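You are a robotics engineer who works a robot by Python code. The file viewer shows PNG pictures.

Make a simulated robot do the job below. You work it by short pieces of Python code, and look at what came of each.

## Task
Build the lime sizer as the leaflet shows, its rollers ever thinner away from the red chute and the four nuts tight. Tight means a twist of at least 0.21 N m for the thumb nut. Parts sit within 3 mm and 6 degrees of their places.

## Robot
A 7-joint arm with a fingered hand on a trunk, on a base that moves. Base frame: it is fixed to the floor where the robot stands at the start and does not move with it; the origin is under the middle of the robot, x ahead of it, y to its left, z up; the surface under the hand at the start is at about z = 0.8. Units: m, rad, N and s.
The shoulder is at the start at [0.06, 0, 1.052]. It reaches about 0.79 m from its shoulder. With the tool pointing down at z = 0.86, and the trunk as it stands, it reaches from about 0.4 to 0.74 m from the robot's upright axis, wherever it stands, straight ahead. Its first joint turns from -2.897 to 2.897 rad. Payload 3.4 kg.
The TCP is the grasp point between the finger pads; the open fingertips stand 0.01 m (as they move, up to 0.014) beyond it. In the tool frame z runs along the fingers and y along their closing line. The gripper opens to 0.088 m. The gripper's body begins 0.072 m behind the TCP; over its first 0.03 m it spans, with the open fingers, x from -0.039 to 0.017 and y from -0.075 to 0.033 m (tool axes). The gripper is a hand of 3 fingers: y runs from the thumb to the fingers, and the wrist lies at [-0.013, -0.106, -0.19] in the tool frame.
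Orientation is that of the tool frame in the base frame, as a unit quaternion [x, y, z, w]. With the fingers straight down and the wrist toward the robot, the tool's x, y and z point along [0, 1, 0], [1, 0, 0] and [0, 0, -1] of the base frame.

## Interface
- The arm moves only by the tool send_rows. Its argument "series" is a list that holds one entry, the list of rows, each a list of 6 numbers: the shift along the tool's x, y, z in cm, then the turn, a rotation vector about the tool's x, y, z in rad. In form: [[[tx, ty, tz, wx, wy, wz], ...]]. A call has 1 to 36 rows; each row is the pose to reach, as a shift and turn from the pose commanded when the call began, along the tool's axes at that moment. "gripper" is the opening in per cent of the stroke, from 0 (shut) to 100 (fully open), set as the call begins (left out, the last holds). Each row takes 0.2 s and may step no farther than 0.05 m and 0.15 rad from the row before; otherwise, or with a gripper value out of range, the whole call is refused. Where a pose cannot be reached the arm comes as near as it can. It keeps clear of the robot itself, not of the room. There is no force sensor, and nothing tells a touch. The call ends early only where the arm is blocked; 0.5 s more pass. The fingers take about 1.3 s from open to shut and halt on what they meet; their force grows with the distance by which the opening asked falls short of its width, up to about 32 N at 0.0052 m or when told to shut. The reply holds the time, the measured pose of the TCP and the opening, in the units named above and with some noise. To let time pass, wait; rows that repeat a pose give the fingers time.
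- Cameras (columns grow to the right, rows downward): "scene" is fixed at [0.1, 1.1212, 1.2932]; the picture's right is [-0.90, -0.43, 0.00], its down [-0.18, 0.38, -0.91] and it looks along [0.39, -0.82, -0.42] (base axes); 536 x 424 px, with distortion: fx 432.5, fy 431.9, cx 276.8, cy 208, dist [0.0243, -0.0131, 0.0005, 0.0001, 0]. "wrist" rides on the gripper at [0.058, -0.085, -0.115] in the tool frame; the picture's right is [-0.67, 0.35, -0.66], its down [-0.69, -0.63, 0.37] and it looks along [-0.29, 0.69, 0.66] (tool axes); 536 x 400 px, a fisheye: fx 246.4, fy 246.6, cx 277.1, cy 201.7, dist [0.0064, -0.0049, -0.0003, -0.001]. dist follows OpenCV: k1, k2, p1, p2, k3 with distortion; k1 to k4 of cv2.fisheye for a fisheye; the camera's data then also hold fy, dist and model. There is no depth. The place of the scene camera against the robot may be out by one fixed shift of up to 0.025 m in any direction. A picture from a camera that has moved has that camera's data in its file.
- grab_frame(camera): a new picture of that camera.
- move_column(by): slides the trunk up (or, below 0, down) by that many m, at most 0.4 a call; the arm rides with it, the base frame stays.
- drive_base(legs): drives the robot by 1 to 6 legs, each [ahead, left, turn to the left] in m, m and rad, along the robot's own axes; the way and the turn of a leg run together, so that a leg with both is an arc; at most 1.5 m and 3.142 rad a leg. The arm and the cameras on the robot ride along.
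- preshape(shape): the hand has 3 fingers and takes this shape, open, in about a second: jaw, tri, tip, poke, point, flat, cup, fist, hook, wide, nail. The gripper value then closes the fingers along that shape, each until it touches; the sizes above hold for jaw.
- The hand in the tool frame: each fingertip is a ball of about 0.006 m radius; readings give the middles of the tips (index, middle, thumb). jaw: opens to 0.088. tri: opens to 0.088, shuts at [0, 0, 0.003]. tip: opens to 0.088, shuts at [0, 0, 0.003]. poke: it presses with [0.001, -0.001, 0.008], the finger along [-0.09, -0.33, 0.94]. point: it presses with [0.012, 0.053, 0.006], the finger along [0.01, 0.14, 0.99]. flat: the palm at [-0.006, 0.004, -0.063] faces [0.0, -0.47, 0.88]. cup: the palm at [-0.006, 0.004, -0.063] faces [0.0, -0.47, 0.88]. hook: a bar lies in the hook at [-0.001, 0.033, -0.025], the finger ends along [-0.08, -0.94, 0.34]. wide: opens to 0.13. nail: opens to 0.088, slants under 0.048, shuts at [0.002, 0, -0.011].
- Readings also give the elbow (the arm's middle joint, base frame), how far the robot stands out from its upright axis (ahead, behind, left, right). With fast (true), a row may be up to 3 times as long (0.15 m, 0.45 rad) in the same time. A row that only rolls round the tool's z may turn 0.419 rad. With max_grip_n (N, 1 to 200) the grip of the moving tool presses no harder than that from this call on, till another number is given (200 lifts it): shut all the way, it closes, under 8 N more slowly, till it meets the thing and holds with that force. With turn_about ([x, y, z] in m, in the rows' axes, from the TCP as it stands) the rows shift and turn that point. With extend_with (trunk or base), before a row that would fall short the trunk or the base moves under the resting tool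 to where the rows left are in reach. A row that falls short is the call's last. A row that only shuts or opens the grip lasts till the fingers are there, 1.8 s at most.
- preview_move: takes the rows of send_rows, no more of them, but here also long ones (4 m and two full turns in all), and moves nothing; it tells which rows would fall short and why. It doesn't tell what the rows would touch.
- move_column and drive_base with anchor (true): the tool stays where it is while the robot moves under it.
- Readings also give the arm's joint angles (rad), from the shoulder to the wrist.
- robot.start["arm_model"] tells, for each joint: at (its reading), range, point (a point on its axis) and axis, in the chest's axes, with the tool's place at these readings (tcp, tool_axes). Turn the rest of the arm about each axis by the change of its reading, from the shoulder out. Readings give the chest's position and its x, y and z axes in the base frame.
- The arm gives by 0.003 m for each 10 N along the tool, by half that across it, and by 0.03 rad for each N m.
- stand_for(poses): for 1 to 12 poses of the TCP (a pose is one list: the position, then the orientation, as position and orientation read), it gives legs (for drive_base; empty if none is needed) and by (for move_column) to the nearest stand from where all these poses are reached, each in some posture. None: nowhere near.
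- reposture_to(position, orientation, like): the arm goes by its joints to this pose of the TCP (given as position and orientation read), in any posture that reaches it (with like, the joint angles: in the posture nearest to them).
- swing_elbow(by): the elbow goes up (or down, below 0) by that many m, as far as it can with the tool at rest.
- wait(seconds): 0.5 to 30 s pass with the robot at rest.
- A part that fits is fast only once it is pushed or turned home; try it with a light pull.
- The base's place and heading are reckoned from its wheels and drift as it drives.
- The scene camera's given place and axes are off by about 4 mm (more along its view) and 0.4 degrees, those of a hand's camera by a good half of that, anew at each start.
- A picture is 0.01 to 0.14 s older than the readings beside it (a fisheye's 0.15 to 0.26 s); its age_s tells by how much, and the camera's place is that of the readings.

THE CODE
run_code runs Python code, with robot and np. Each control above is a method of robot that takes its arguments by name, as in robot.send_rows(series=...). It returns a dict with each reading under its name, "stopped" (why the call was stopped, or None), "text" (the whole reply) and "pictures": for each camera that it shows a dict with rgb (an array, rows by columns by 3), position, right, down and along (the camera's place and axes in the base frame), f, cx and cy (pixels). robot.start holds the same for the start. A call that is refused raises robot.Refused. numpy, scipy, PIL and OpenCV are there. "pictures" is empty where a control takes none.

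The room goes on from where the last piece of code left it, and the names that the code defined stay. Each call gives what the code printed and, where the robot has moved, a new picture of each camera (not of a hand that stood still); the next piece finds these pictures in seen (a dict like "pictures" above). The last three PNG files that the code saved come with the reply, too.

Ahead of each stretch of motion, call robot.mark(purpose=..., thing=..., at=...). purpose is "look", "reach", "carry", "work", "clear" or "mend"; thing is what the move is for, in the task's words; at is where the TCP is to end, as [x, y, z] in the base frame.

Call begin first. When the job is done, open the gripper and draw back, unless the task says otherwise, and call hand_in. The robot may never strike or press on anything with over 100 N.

Request:
begin()

```text
The code runs in /workdir/runs/start0.
time_s: 0.0
position: [0.4075, -0.1993, 1.1381]
orientation: [0.707, 0.707, 0.0, -0.001]
finger_gap: 0.0876
shape: jaw
fingertips: [[0.0046, 0.0486, 0.0019], [-0.0093, 0.0506, 0.0033], [-0.0003, -0.0498, 0.0016]]
joint angles: [0.609, -0.087, -0.105, 1.724, 0.466, 1.038, -0.86]
elbow: [0.0686, -0.0123, 1.3132]
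trunk travel left (down, up): [-0.525, 0.065]
robot x, y, heading: [0.0002, -0.0042, 0.004]
stands out: [0.472, 0.245, 0.237, 0.265]
chest position: [-0.0007, -0.0001, 1.0507]
chest axes: [[1.0, 0.0, 0.0006], [0.0, 1.0, -0.0003], [-0.0006, 0.0003, 1.0]]
at 0 s; pictures: scene, wrist
```

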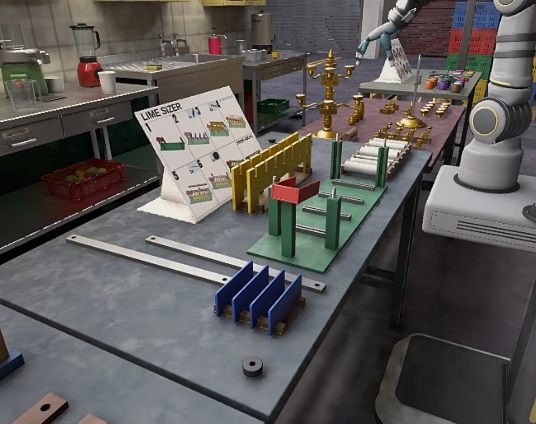

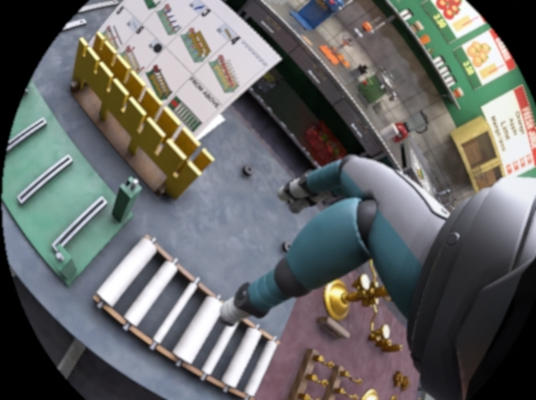

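```python
import numpy as np, cv2
from PIL import Image
print(robot.start.keys())
print(robot.start['arm_model'])
for k,v in robot.start['pictures'].items():
    print(k,{a:b for a,b in v.items() if a!='rgb'})
def save(img,name,scale=1,crop=None):
    if crop is not None:
        x0,y0,x1,y1=crop; img=img[y0:y1,x0:x1]
    img=cv2.resize(img,None,fx=scale,fy=scale,interpolation=cv2.INTER_CUBIC)
    Image.fromarray(img).save(name)
P0=robot.start['pictures']
save(P0['scene']['rgb'],'s0.png',3)
save(P0['wrist']['rgb'],'w0.png',3)
save(P0['scene']['rgb'],'leaf.png',8,(125,80,275,230))
```

```text
dict_keys(['stopped', 'text', 'time_s', 'position', 'orientation', 'finger_gap', 'shape', 'fingertips', 'joint angles', 'elbow', 'trunk travel left (down, up)', 'robot x, y, heading', 'stands out', 'chest position', 'chest axes', 'pictures', 'arm_model'])
{'at': [0.60912, -0.08657, -0.10489, 1.72439, 0.46548, 1.03795, -0.85975], 'range': [[-2.86234, 2.86234], [-1.46608, 2.05949], [-2.56563, 2.56563], [0.03491, 2.56563], [-2.86234, 2.86234], [-2.00713, 2.00713], [-3.00197, 3.00197]], 'point': [[0.0605, -0.0002, -0.1532], [0.0606, -0.0003, 0.0003], [0.0551, 0.0036, 0.0781], [0.068, -0.0098, 0.2627], [0.1446, -0.0764, 0.2901], [0.304, -0.2143, 0.2757], [0.3461, -0.2143, 0.2198]], 'axis': [[-0.0006, 0.0003, -1.0], [0.5722, 0.8201, -0.0001], [-0.0704, 0.0492, 0.9963], [0.6545, 0.756, 0.0089], [0.7547, -0.6526, -0.0679], [0.6053, 0.6526, 0.4557], [0.6013, 0.0002, -0.799]], 'slides': [False, False, False, False, False, False, False], 'tcp': [0.4098, -0.2016, 0.0859], 'tool_axes': [[-0.0001, 1.0, 0.0002], [1.0, 0.0001, -0.0006], [-0.0006, 0.0002, -1.0]]}
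scene {'position': array([0.1   , 1.1212, 1.2932]), 'right': array([-0.9019, -0.432 ,  0.    ]), 'down': array([-0.1822,  0.3803, -0.9068]), 'along': array([ 0.3917, -0.8178, -0.4216]), 'f': 432.5, 'cx': 276.8, 'cy': 208.0, 'fy': 431.9, 'dist': array([ 0.0243, -0.0131,  0.0005,  0.0001,  0.    ]), 'model': 'radial', 'age_s': 0.074}
wrist {'position': array([ 0.3241, -0.1413,  1.2524]), 'right': array([ 0.3486, -0.6698,  0.6556]), 'down': array([-0.6286, -0.686 , -0.3666]), 'along': array([ 0.6953, -0.2843, -0.6602]), 'f': 246.4, 'cx': 277.1, 'cy': 201.7, 'fy': 246.6, 'dist': array([ 0.0064, -0.0049, -0.0003, -0.001 ]), 'model': 'fisheye', 'age_s': 0.21}
at 0 s; pictures: s0.png, w0.png, leaf.png
```

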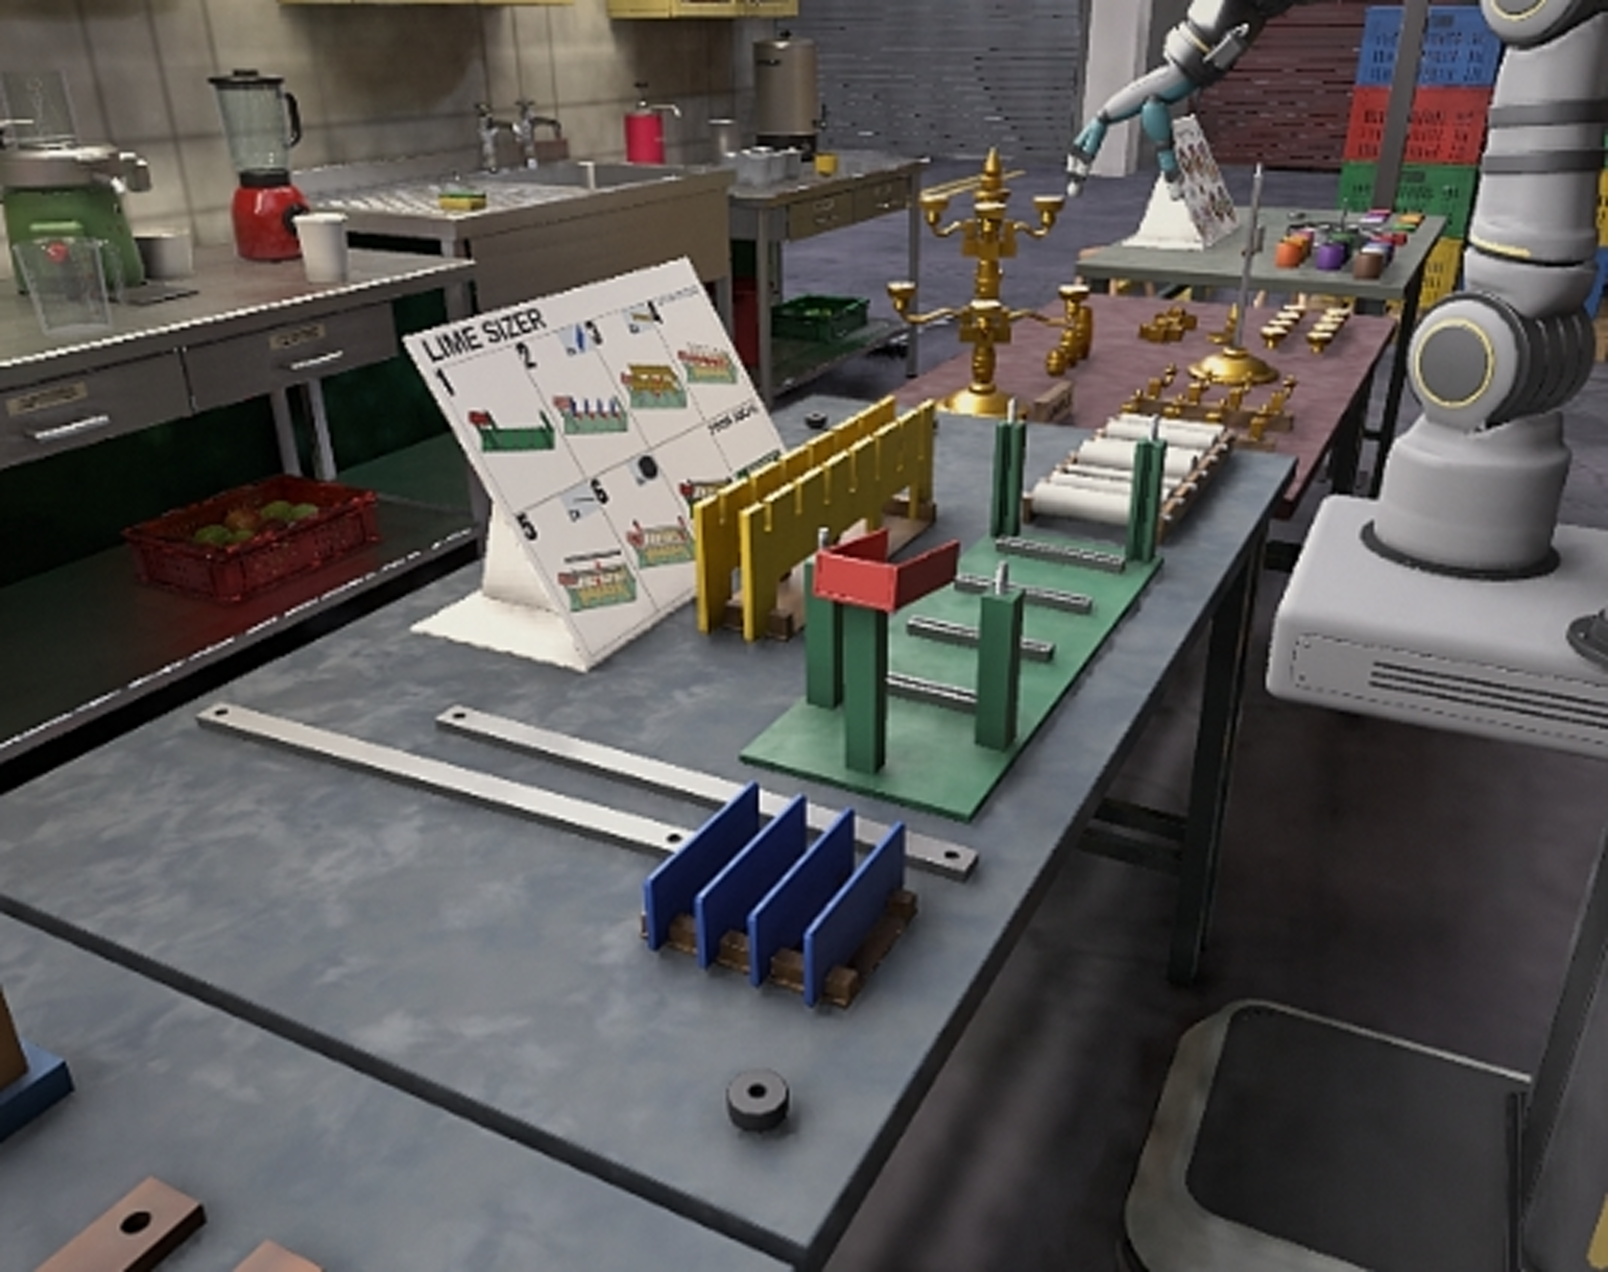

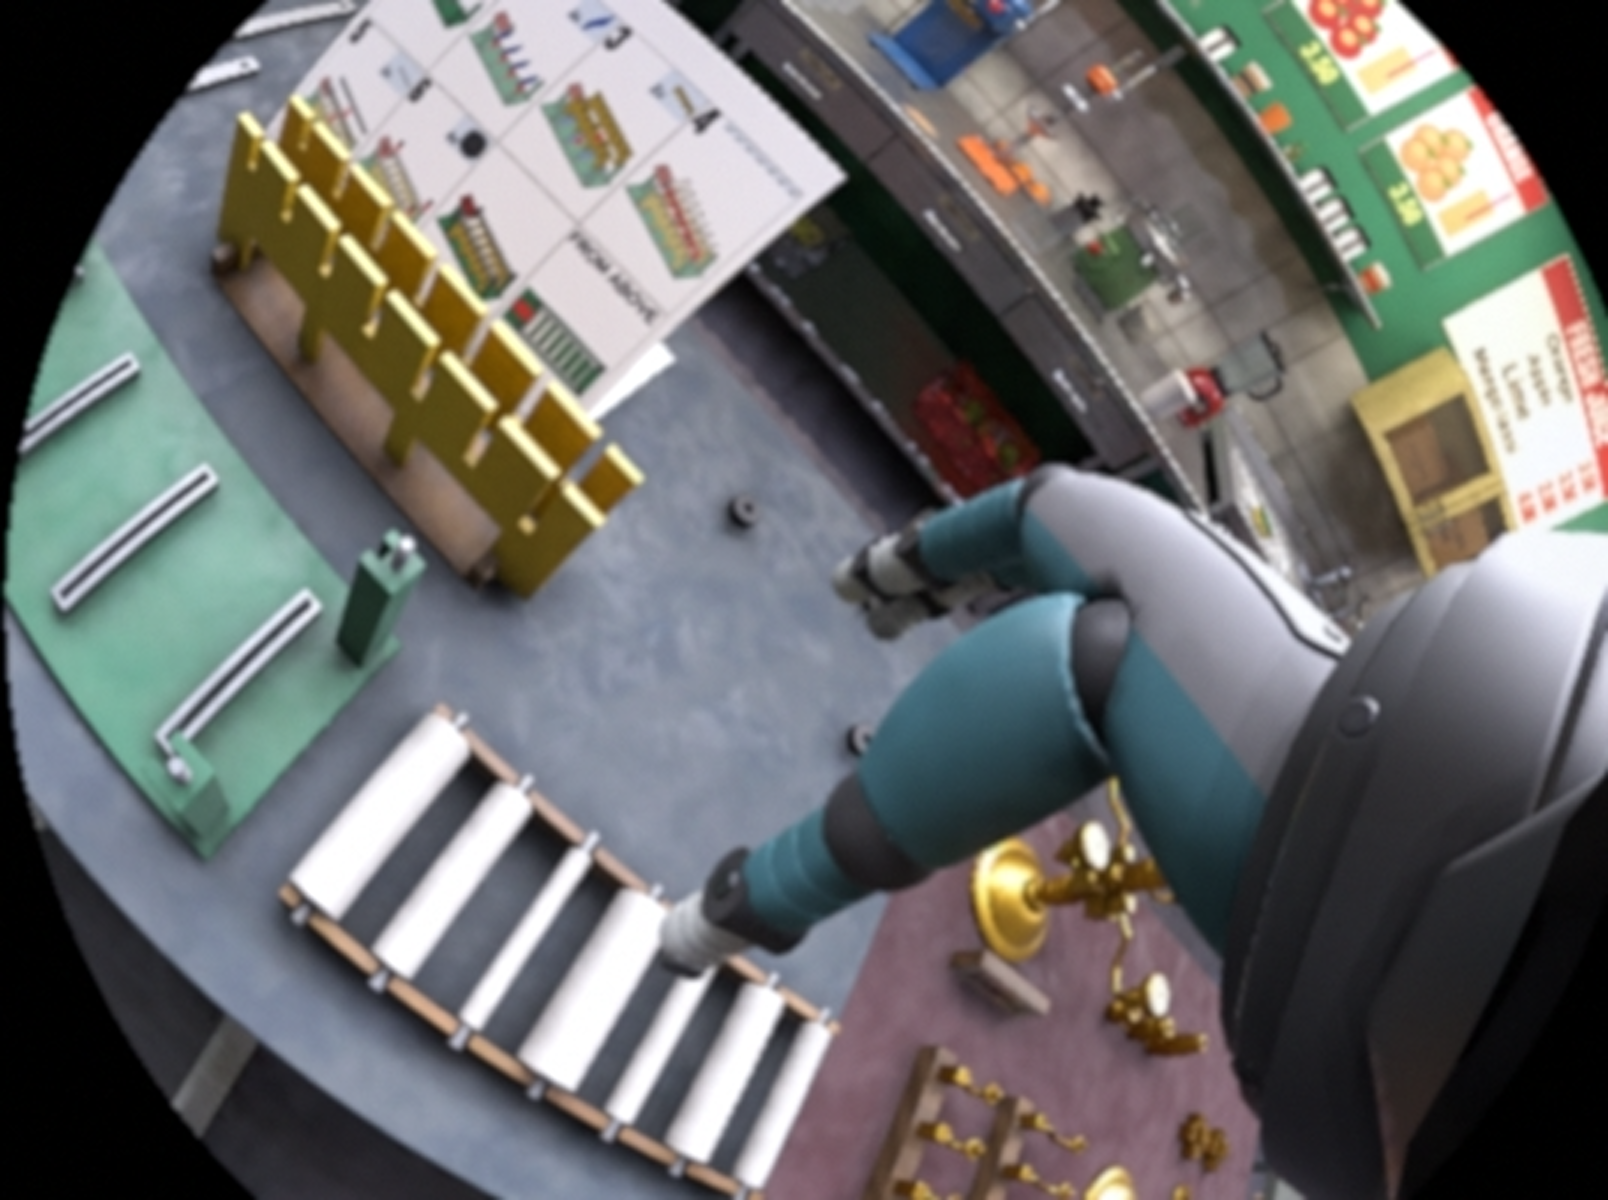

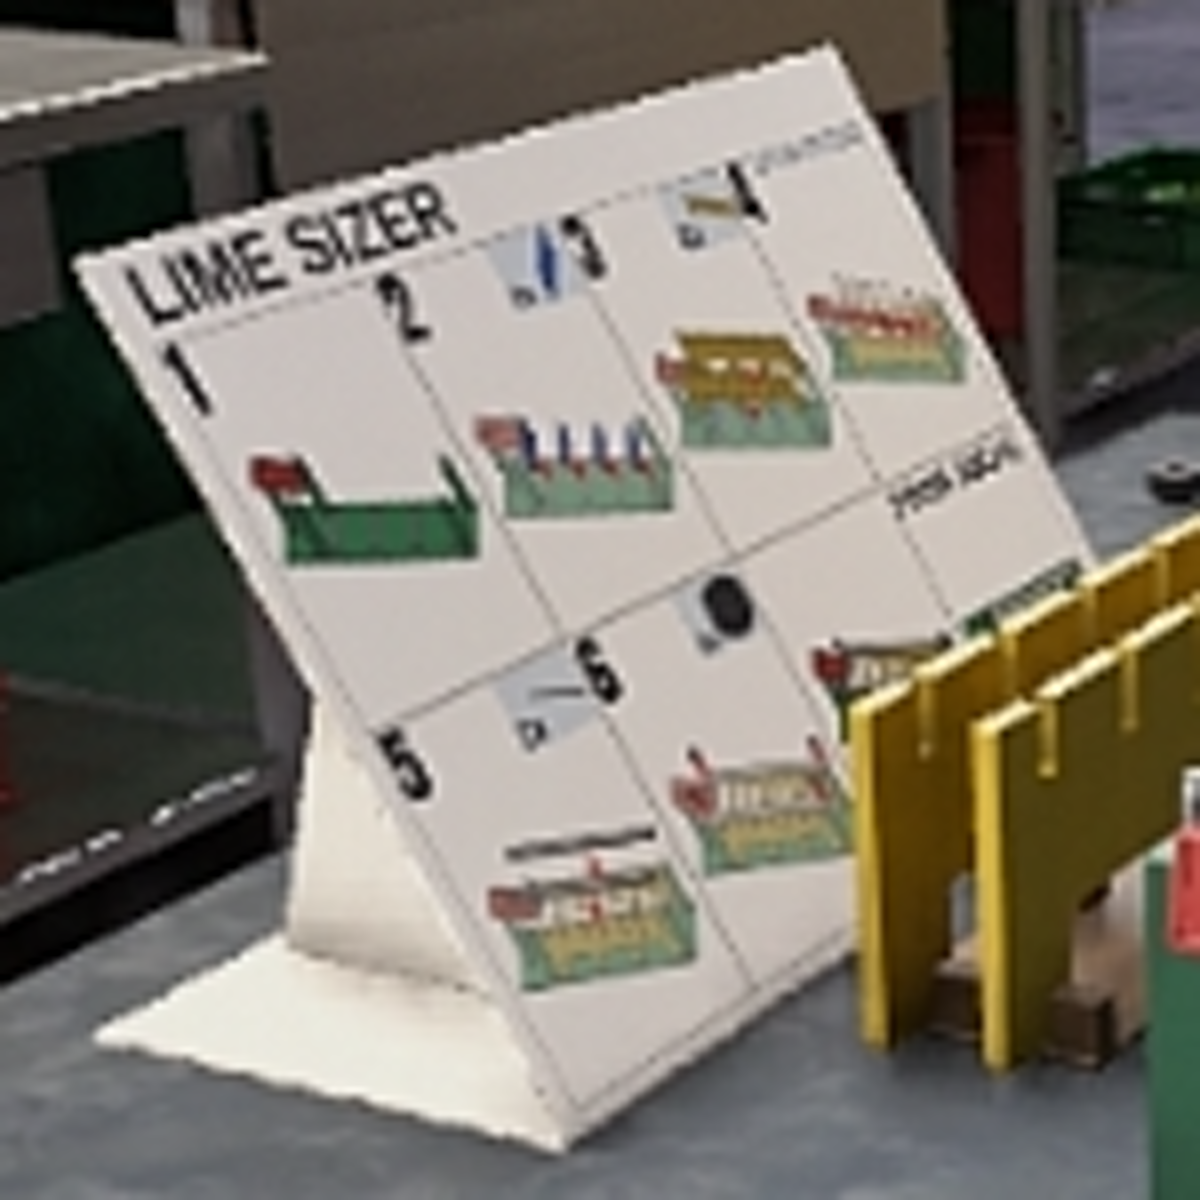

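```python
import time
from scipy.spatial.transform import Rotation as Rot
from scipy.optimize import least_squares
def grab(cam,n=6):
    ims=[];last=None
    for i in range(n):
        r=robot.grab_frame(camera=cam); last=r['pictures'][cam]; ims.append(last['rgb'].astype(np.float32))
    p=dict(last); p['ims']=ims; p['rgb']=np.clip(np.mean(ims,0),0,255).astype(np.uint8); p['r']={k:v for k,v in r.items() if k not in('pictures','text')}
    return p
t=time.time()
S0=grab('scene',10); W0=grab('wrist',10)
print(time.time()-t)
print(S0['r'])
print(np.std(S0['ims'],0).mean(), np.std(W0['ims'],0).mean())
print({a:b for a,b in W0.items() if a not in('rgb','ims','r')})
save(S0['rgb'],'a.png',6,(200,110,440,300))
save(S0['rgb'],'b.png',6,(50,210,340,400))
save(W0['rgb'],'c.png',6,(60,0,300,210))
```

```text
11.03250789642334
{'stopped': None, 'taken': ''}
0.7055533 5.8551054
{'position': array([ 0.3241, -0.1413,  1.2524]), 'right': array([ 0.3486, -0.6698,  0.6556]), 'down': array([-0.6286, -0.686 , -0.3666]), 'along': array([ 0.6953, -0.2843, -0.6602]), 'f': 246.4, 'cx': 277.1, 'cy': 201.7, 'fy': 246.6, 'dist': array([ 0.0064, -0.0049, -0.0003, -0.001 ]), 'model': 'fisheye', 'age_s': 0.21}
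at 0 s; pictures: a.png, b.png, c.png
```

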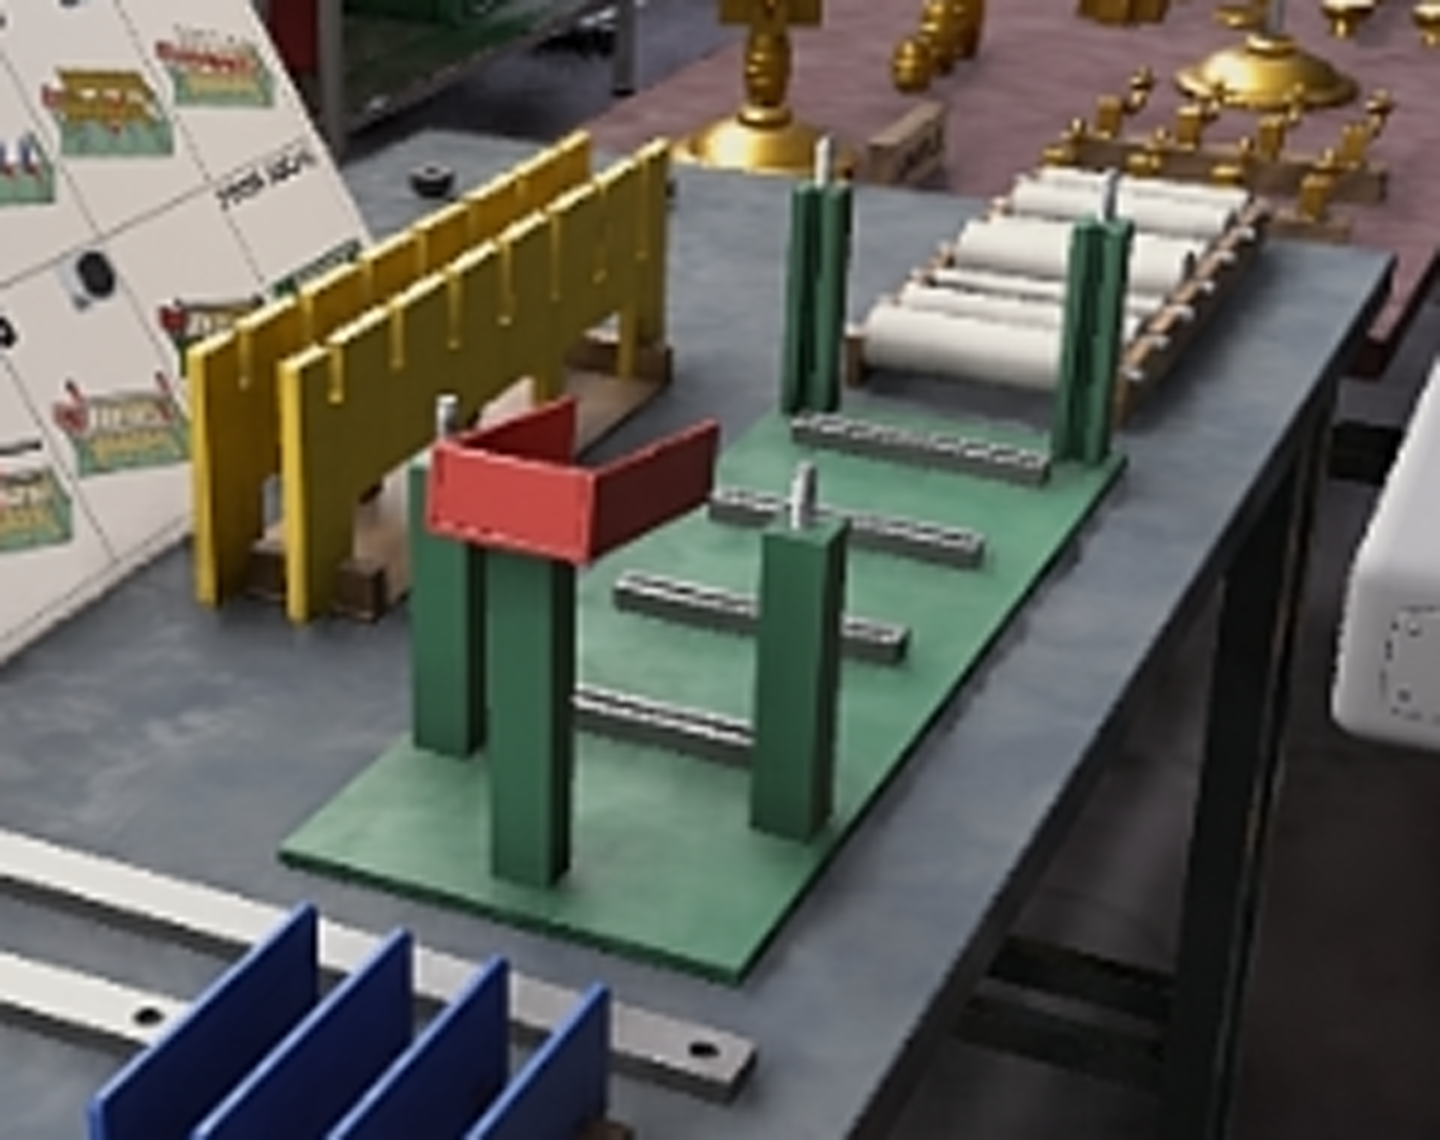

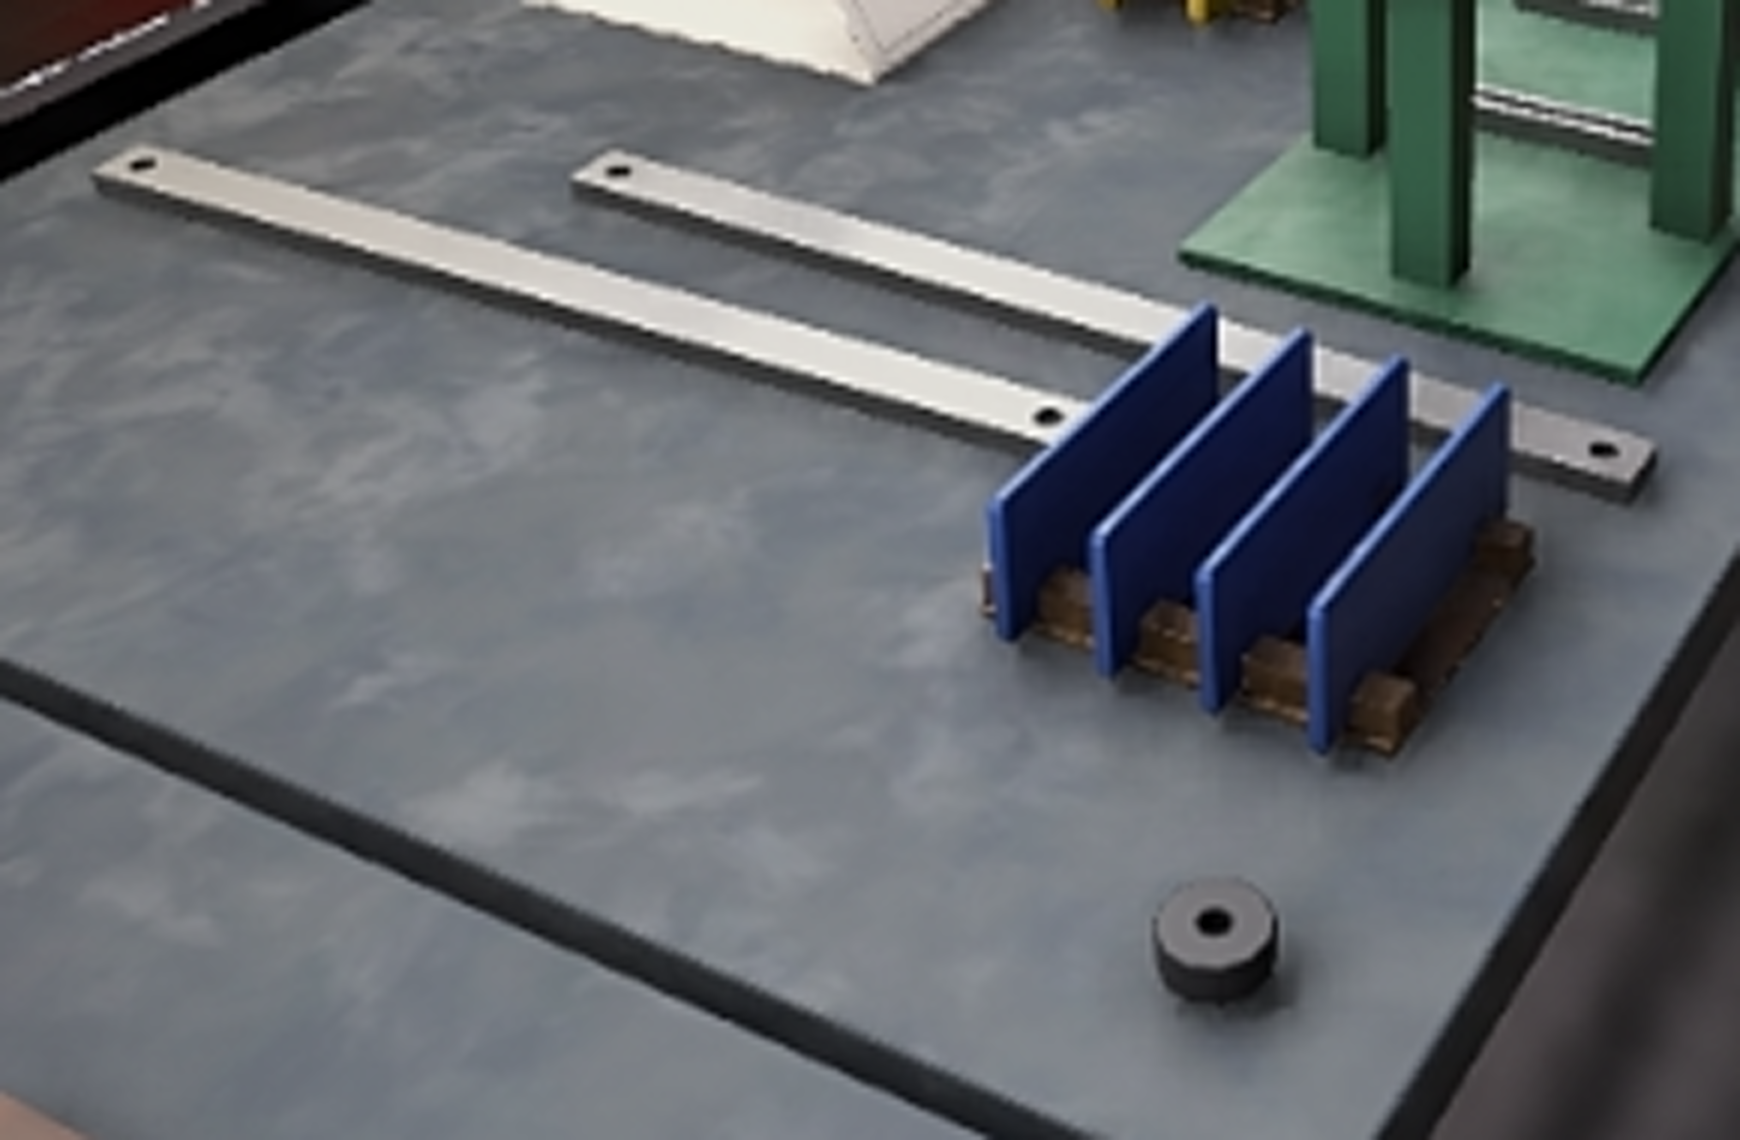

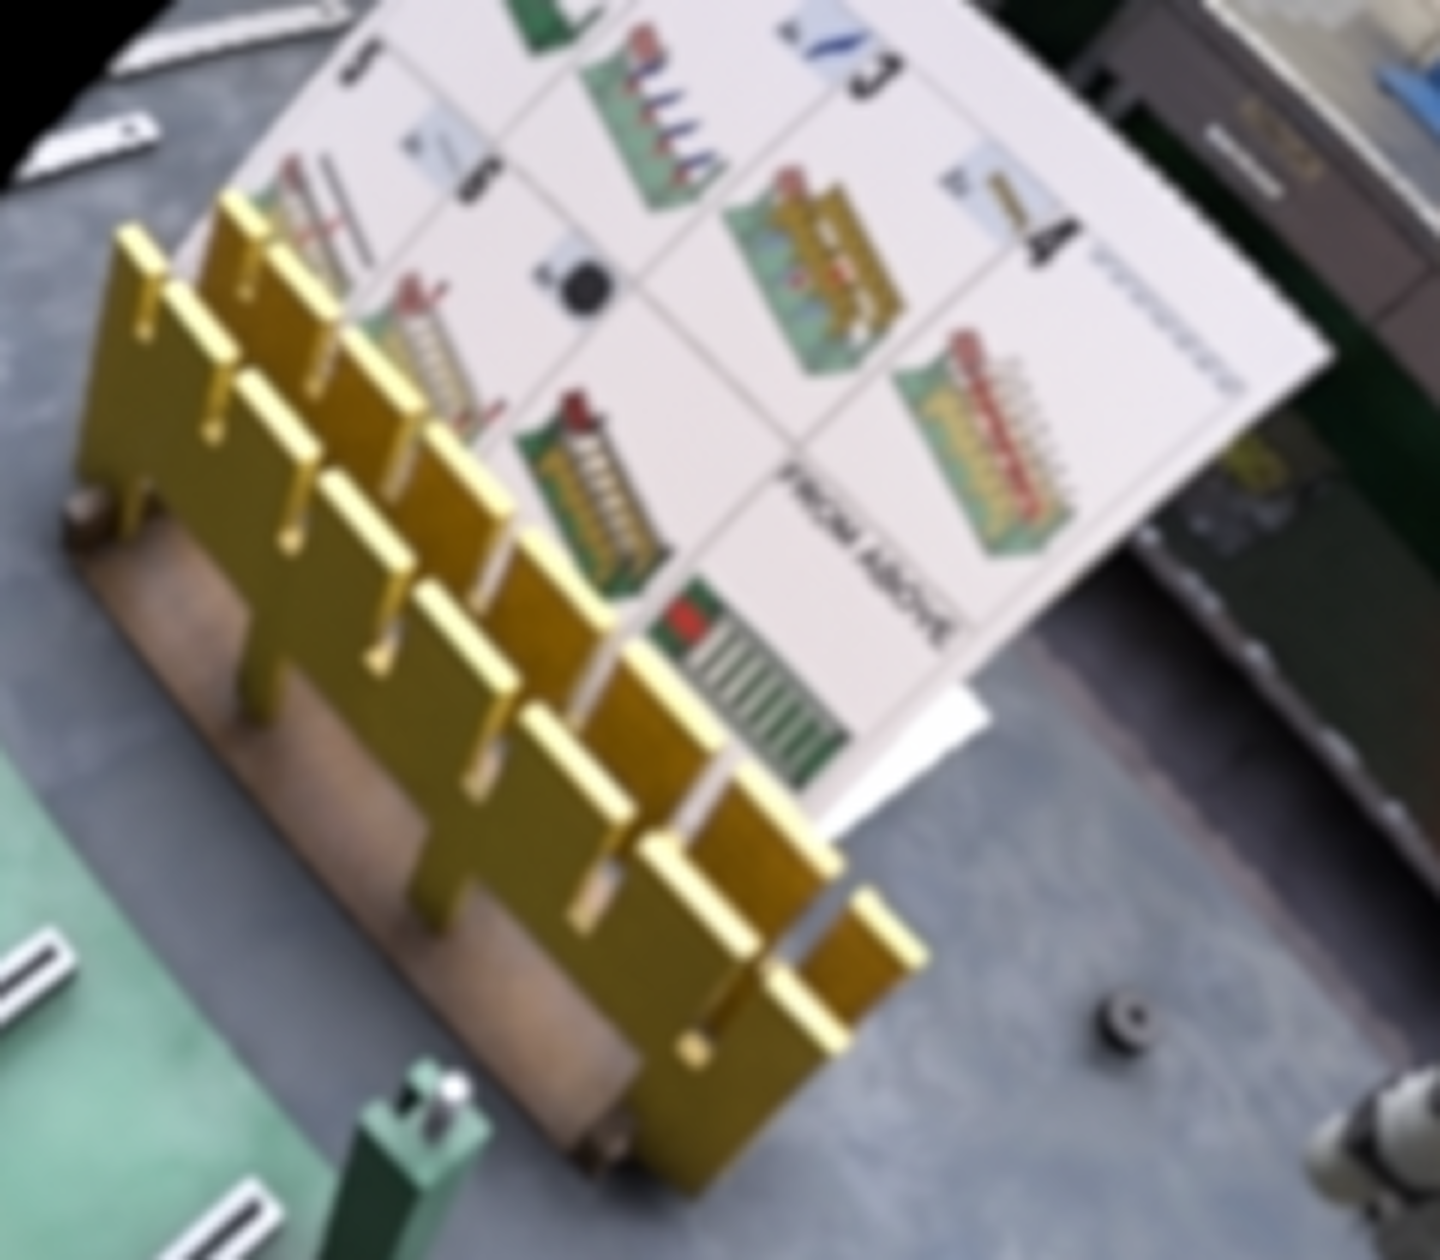

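```python
def camR(p):
    R=np.array([p['right'],p['down'],p['along']],float)
    U,_,Vt=np.linalg.svd(R); return U@Vt
def proj(p,X):
    X=np.asarray(X,float); sh=X.shape[:-1]
    c=(X.reshape(-1,3)-p['position'])@camR(p).T
    d=p['dist']
    if p['model']=='fisheye':
        r=np.hypot(c[:,0],c[:,1])+1e-12; th=np.arctan2(r,c[:,2])
        td=th*(1+d[0]*th**2+d[1]*th**4+d[2]*th**6+d[3]*th**8)
        x=c[:,0]/r*td;y=c[:,1]/r*td
    else:
        a=c[:,0]/c[:,2];b=c[:,1]/c[:,2];r2=a*a+b*b
        k=1+d[0]*r2+d[1]*r2**2+d[4]*r2**3
        x=a*k+2*d[2]*a*b+d[3]*(r2+2*a*a); y=b*k+d[2]*(r2+2*b*b)+2*d[3]*a*b
    return np.stack([p['f']*x+p['cx'],p['fy']*y+p['cy']],-1).reshape(sh+(2,))
def ray(p,uv):
    u,v=uv; x=(u-p['cx'])/p['f']; y=(v-p['cy'])/p['fy']; d=p['dist']
    if p['model']=='fisheye':
        td=np.hypot(x,y)+1e-12; th=td
        for i in range(20): th=td/(1+d[0]*th**2+d[1]*th**4+d[2]*th**6+d[3]*th**8)
        c=np.array([x/td*np.sin(th),y/td*np.sin(th),np.cos(th)])
    else:
        a,b=x,y
        for i in range(20):
            r2=a*a+b*b;k=1+d[0]*r2+d[1]*r2**2+d[4]*r2**3
            a=(x-2*d[2]*a*b-d[3]*(r2+2*a*a))/k; b=(y-d[2]*(r2+2*b*b)-2*d[3]*a*b)/k
        c=np.array([a,b,1.]);c/=np.linalg.norm(c)
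    return camR(p).T@c
def onz(p,uv,z):
    d=ray(p,uv);o=p['position'];return o+d*(z-o[2])/d[2]
def onplane(p,uv,p0,n):
    d=ray(p,uv);o=p['position'];n=np.array(n,float);return o+d*((np.array(p0)-o)@n)/(d@n)
def tri(obs):
    A=np.zeros((3,3));b=np.zeros(3)
    for p,uv in obs:
        d=ray(p,uv);M=np.eye(3)-np.outer(d,d);A+=M;b+=M@p['position']
    X=np.linalg.solve(A,b)
    return X,[np.round(proj(p,X)-uv,1) for p,uv in obs]
def rect(p,o,ex,ey,xr,yr,res,grid=0.05,name=None):
    # image: columns along ex from xr[0]..xr[1], rows along ey from yr[0]..yr[1]
    sx=np.sign(xr[1]-xr[0]);sy=np.sign(yr[1]-yr[0])
    xs=np.arange(xr[0],xr[1],res*sx);ys=np.arange(yr[0],yr[1],res*sy)
    X=np.array(o,float)+xs[None,:,None]*np.array(ex,float)+ys[:,None,None]*np.array(ey,float)
    uv=proj(p,X).astype(np.float32)
    im=cv2.remap(p['rgb'],uv[...,0],uv[...,1],cv2.INTER_CUBIC)
    if grid:
        ov=im.copy()
        for g in np.arange(np.ceil(min(xr)/grid),np.floor(max(xr)/grid)+1)*grid:
            c=int(round((g-xr[0])/res*sx));cv2.line(ov,(c,0),(c,im.shape[0]),(255,0,255),1)
        for g in np.arange(np.ceil(min(yr)/grid),np.floor(max(yr)/grid)+1)*grid:
            c=int(round((g-yr[0])/res*sy));cv2.line(ov,(0,c),(im.shape[1],c),(255,0,255),1)
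        im=cv2.addWeighted(ov,0.35,im,0.65,0)
        for g in np.arange(np.ceil(min(xr)/grid),np.floor(max(xr)/grid)+1)*grid:
            c=int(round((g-xr[0])/res*sx));cv2.putText(im,'%.3g'%round(g,4),(c+2,12),0,0.42,(255,255,0),1)
        for g in np.arange(np.ceil(min(yr)/grid),np.floor(max(yr)/grid)+1)*grid:
            c=int(round((g-yr[0])/res*sy));cv2.putText(im,'%.3g'%round(g,4),(2,c-2),0,0.42,(255,255,0),1)
    if name: Image.fromarray(im).save(name)
    return im
def top(p,z,xr,yr,res=0.001,grid=0.05,name=None):
    # robot's view: x up, y left
    return rect(p,[0,0,z],[0,1,0],[1,0,0],(max(yr),min(yr)),(max(xr),min(xr)),res,grid,name)
def zoom(p,crop,scale,name=None,pts=None,step=10,lines=None,gain=1):
    x0,y0,x1,y1=crop; img=p['rgb'] if isinstance(p,dict) else p
    if gain!=1: img=(255*(img/255.)**(1/gain)).astype(np.uint8)
    im=cv2.resize(img[y0:y1,x0:x1],None,fx=scale,fy=scale,interpolation=cv2.INTER_CUBIC).copy()
    f=lambda u,v:(int(round((u-x0+.5)*scale-.5)),int(round((v-y0+.5)*scale-.5)))
    if step:
        for u in range(-(-x0//step)*step,x1,step):
            c=f(u,y0)[0];cv2.line(im,(c,0),(c,6),(255,255,0),1);cv2.putText(im,str(u),(c-10,18),0,0.38,(255,255,0),1)
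        for v in range(-(-y0//step)*step,y1,step):
            c=f(x0,v)[1];cv2.line(im,(0,c),(6,c),(255,255,0),1);cv2.putText(im,str(v),(8,c+4),0,0.38,(255,255,0),1)
    if pts is not None:
        for u,v in np.reshape(pts,(-1,2)): cv2.drawMarker(im,f(u,v),(255,0,255),cv2.MARKER_CROSS,9,1)
    if lines is not None:
        for L in lines:
            q=np.array([f(u,v) for u,v in L],np.int32);cv2.polylines(im,[q],False,(255,0,255),1,cv2.LINE_AA)
    if name: Image.fromarray(im).save(name)
    return im
top(S0,0.8,(0.2,0.95),(-0.55,0.8),0.001,name='a.png')
top(W0,0.8,(0.2,0.95),(-0.55,0.8),0.001,name='b.png')
np.set_printoptions(precision=4,suppress=True,linewidth=160)
```

```text
at 0 s; pictures: a.png, b.png
```

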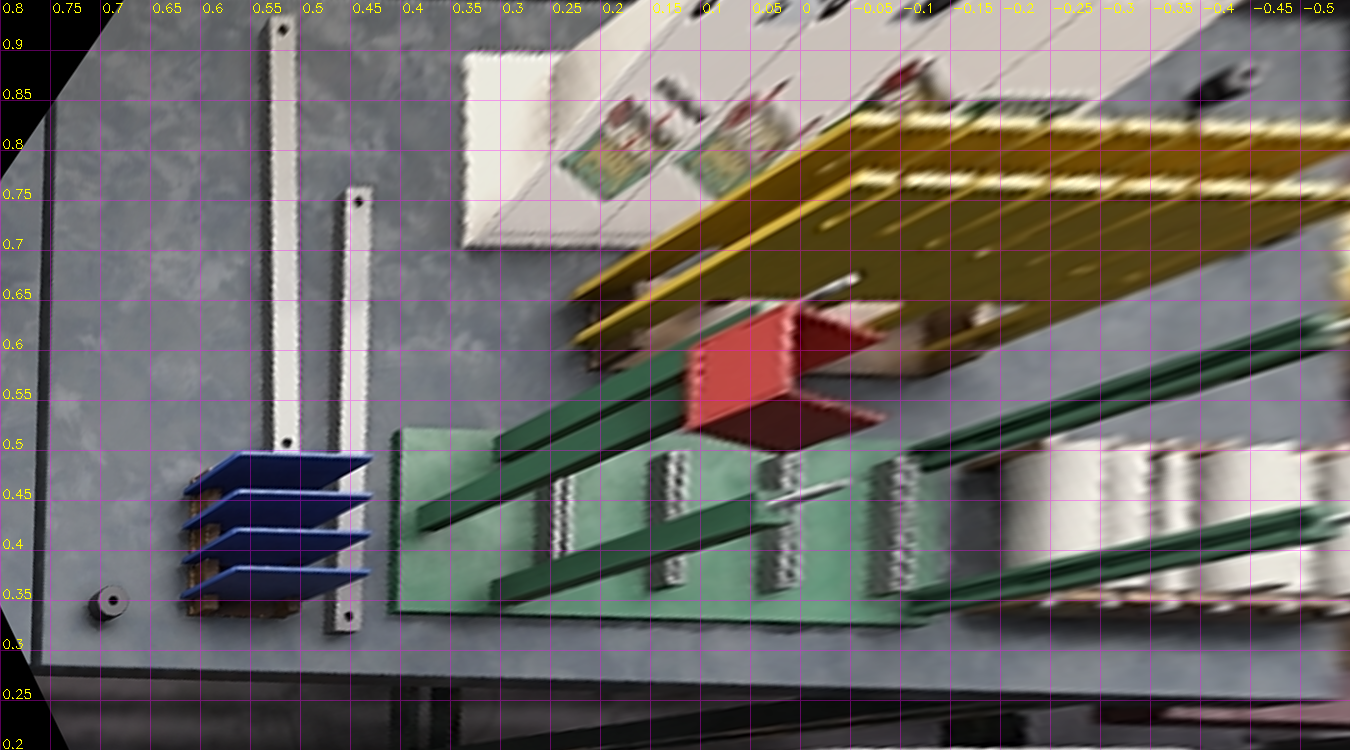

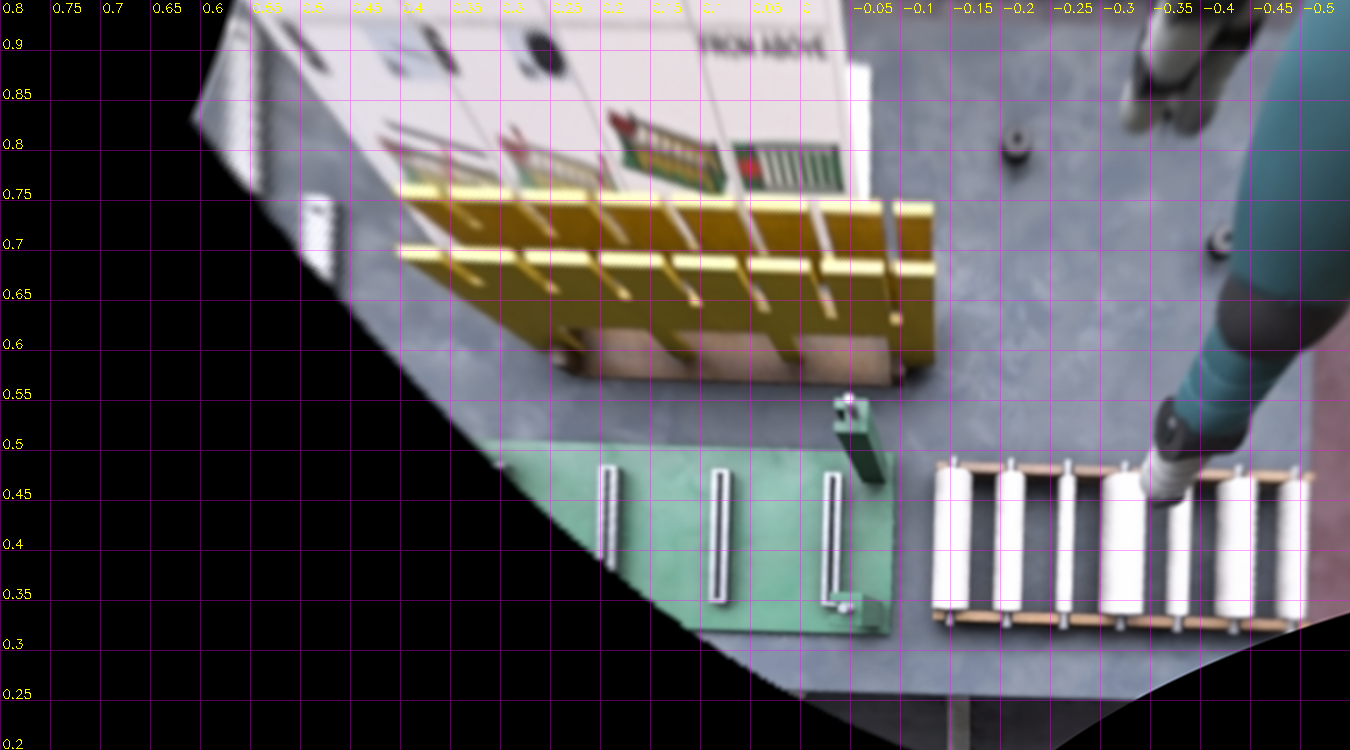

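```python
AM=robot.start['arm_model']
Q0=np.array(AM['at']);QR=np.array(AM['range']);JP=np.array(AM['point']);JA=np.array(AM['axis']);JA/=np.linalg.norm(JA,axis=1)[:,None]
TCP0=np.array(AM['tcp']);TR0=np.array(AM['tool_axes']).T
def fk(q,allp=False):
    R=np.eye(3);t=np.zeros(3);pts=[];axs=[]
    for i in range(7):
        pts.append(R@JP[i]+t);axs.append(R@JA[i])
        Ri=Rot.from_rotvec(JA[i]*(q[i]-Q0[i])).as_matrix()
        t=t+R@(JP[i]-Ri@JP[i]);R=R@Ri
    if allp: return R@TCP0+t,R@TR0,np.array(pts),np.array(axs)
    return R@TCP0+t,R@TR0
def ik(p,R,q0,chest=np.array([-0.0007,0,1.0507]),it=100):
    q=np.array(q0,float);p=np.array(p)-chest
    for i in range(it):
        x,Rx,pts,axs=fk(q,True)
        e=np.r_[p-x,0.3*Rot.from_matrix(R@Rx.T).as_rotvec()]
        if np.linalg.norm(e)<1e-4:break
        J=np.vstack([np.cross(axs,x-pts).T,0.3*axs.T])
        for k in range(3):
            dq=J.T@np.linalg.solve(J@J.T+1e-4*np.eye(6),e)
            bad=((q<=QR[:,0]+1e-6)&(dq<0))|((q>=QR[:,1]-1e-6)&(dq>0))
            if not bad.any():break
            J[:,bad]=0
        dq*=min(1,0.3/np.abs(dq).max());q=np.clip(q+dq,QR[:,0],QR[:,1])
    return q,np.linalg.norm(e)
RD=np.array([[0,1,0],[1,0,0],[0,0,-1.]]).T
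def Rz(a): return Rot.from_rotvec([0,0,a]).as_matrix()
def Rdown(yaw): return Rz(np.radians(yaw))@RD   # yaw: direction of tool y (thumb->fingers) from base x, degrees
def quat(R): return Rot.from_matrix(R).as_quat().tolist()
ST={'p':np.array(robot.start['position']),'R':Rot.from_quat(robot.start['orientation']).as_matrix()}
def rows_for(poses):
    return [np.r_[100*ST['R'].T@(np.array(p)-ST['p']),Rot.from_matrix(ST['R'].T@R).as_rotvec()].tolist() for p,R in poses]
def pv(poses):
    r=robot.preview_move(series=[rows_for(poses)]);return r['text']
print(pv([([0.41,0.2,1.12],Rdown(0)),([0.36,0.58,1.0],Rdown(0)),([0.36,0.58,0.85],Rdown(0)),([0.36,0.58,1.05],Rdown(0)),([0.41,0.3,1.05],Rdown(90)),([0.41,0.3,0.86],Rdown(90)),([0.41,-0.03,0.86],Rdown(90))]))
for nm,p in dict(div1=[0.35,0.58,.85],div4=[.47,.58,.85],slot4=[.41,-.03,.86],slot1=[.41,.3,.86],yel=[.64,.08,.92],rol=[.4,-.49,.83],barA=[.55,.47,.805],barB=[.71,.53,.805],n1=[.34,.71,.81],n2=[.8,-.21,.81],n3=[.7,-.42,.81],s1=[.34,-.05,.95],s2=[.34,.33,.95],s3=[.48,.33,.95],s4=[.48,-.05,.95]).items():
    out=[]
    for yaw in range(-180,180,30):
        best=9
        for q0 in [Q0,[0,.5,0,1.5,0,.5,0],[-.5,.5,.5,1.5,1,1,0],[.5,.5,-.5,1.5,-1,1,0]]:
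            q,e=ik(p,Rdown(yaw),q0);best=min(best,e)
            if e<1e-3:break
        if best<1e-3: out.append(yaw)
    print(nm,out)
```

```text
would fall short: row 2, 3, 4, 5 (row 2: the arm is stretched; short by 0.054 m and 0.0 rad; another posture of the arm reaches the last pose; with extend_with the robot looks for a place from which the rows are in reach)
fingertips at the last pose, as now bent (base frame): [[0.407, 0.017, 0.857], [0.421, 0.018, 0.856], [0.412, -0.082, 0.859]]
div1 [30, 60, 90]
div4 []
slot4 [-180, -150, -120, -90, -60, -30, 0, 30, 60, 90, 120, 150]
slot1 [-180, -150, -120, -90, -60, -30, 0, 30, 60, 90, 120, 150]
yel [-60, -30, 0, 30, 60]
rol [-120, -90, -60, -30, 0]
barA [30]
barB []
n1 []
n2 []
n3 []
s1 [-180, -150, -120, -90, -60, 30, 60, 90, 120, 150]
s2 [-180, -150, -120, -90, -60, -30, 0, 30, 60, 90, 120, 150]
s3 [-60, -30, 0, 30, 60, 90, 120]
s4 [-180, -150, -120, -90, -60, -30, 0, 30, 60, 90, 120, 150]
at 0 s; pictures: scene, wrist
```

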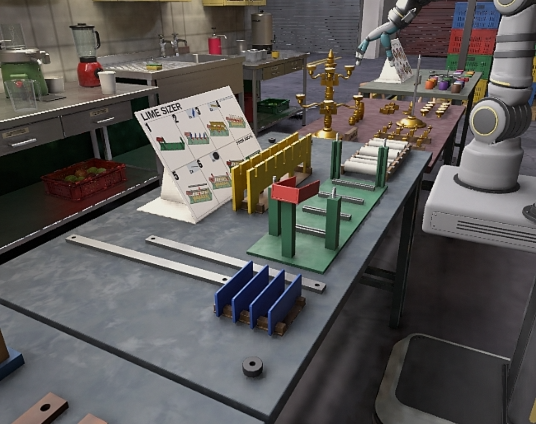

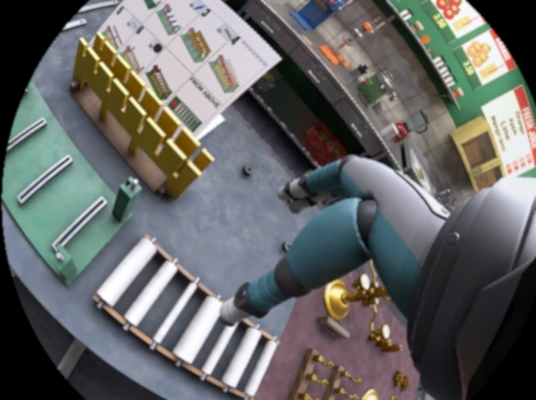

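```python
zoom(W0,(0,100,180,310),7,'a.png')
zoom(S0,(310,120,420,205),12,'b.png')
zoom(S0,(240,165,370,280),11,'c.png')
```

```text
at 0 s; pictures: a.png, b.png, c.png
```

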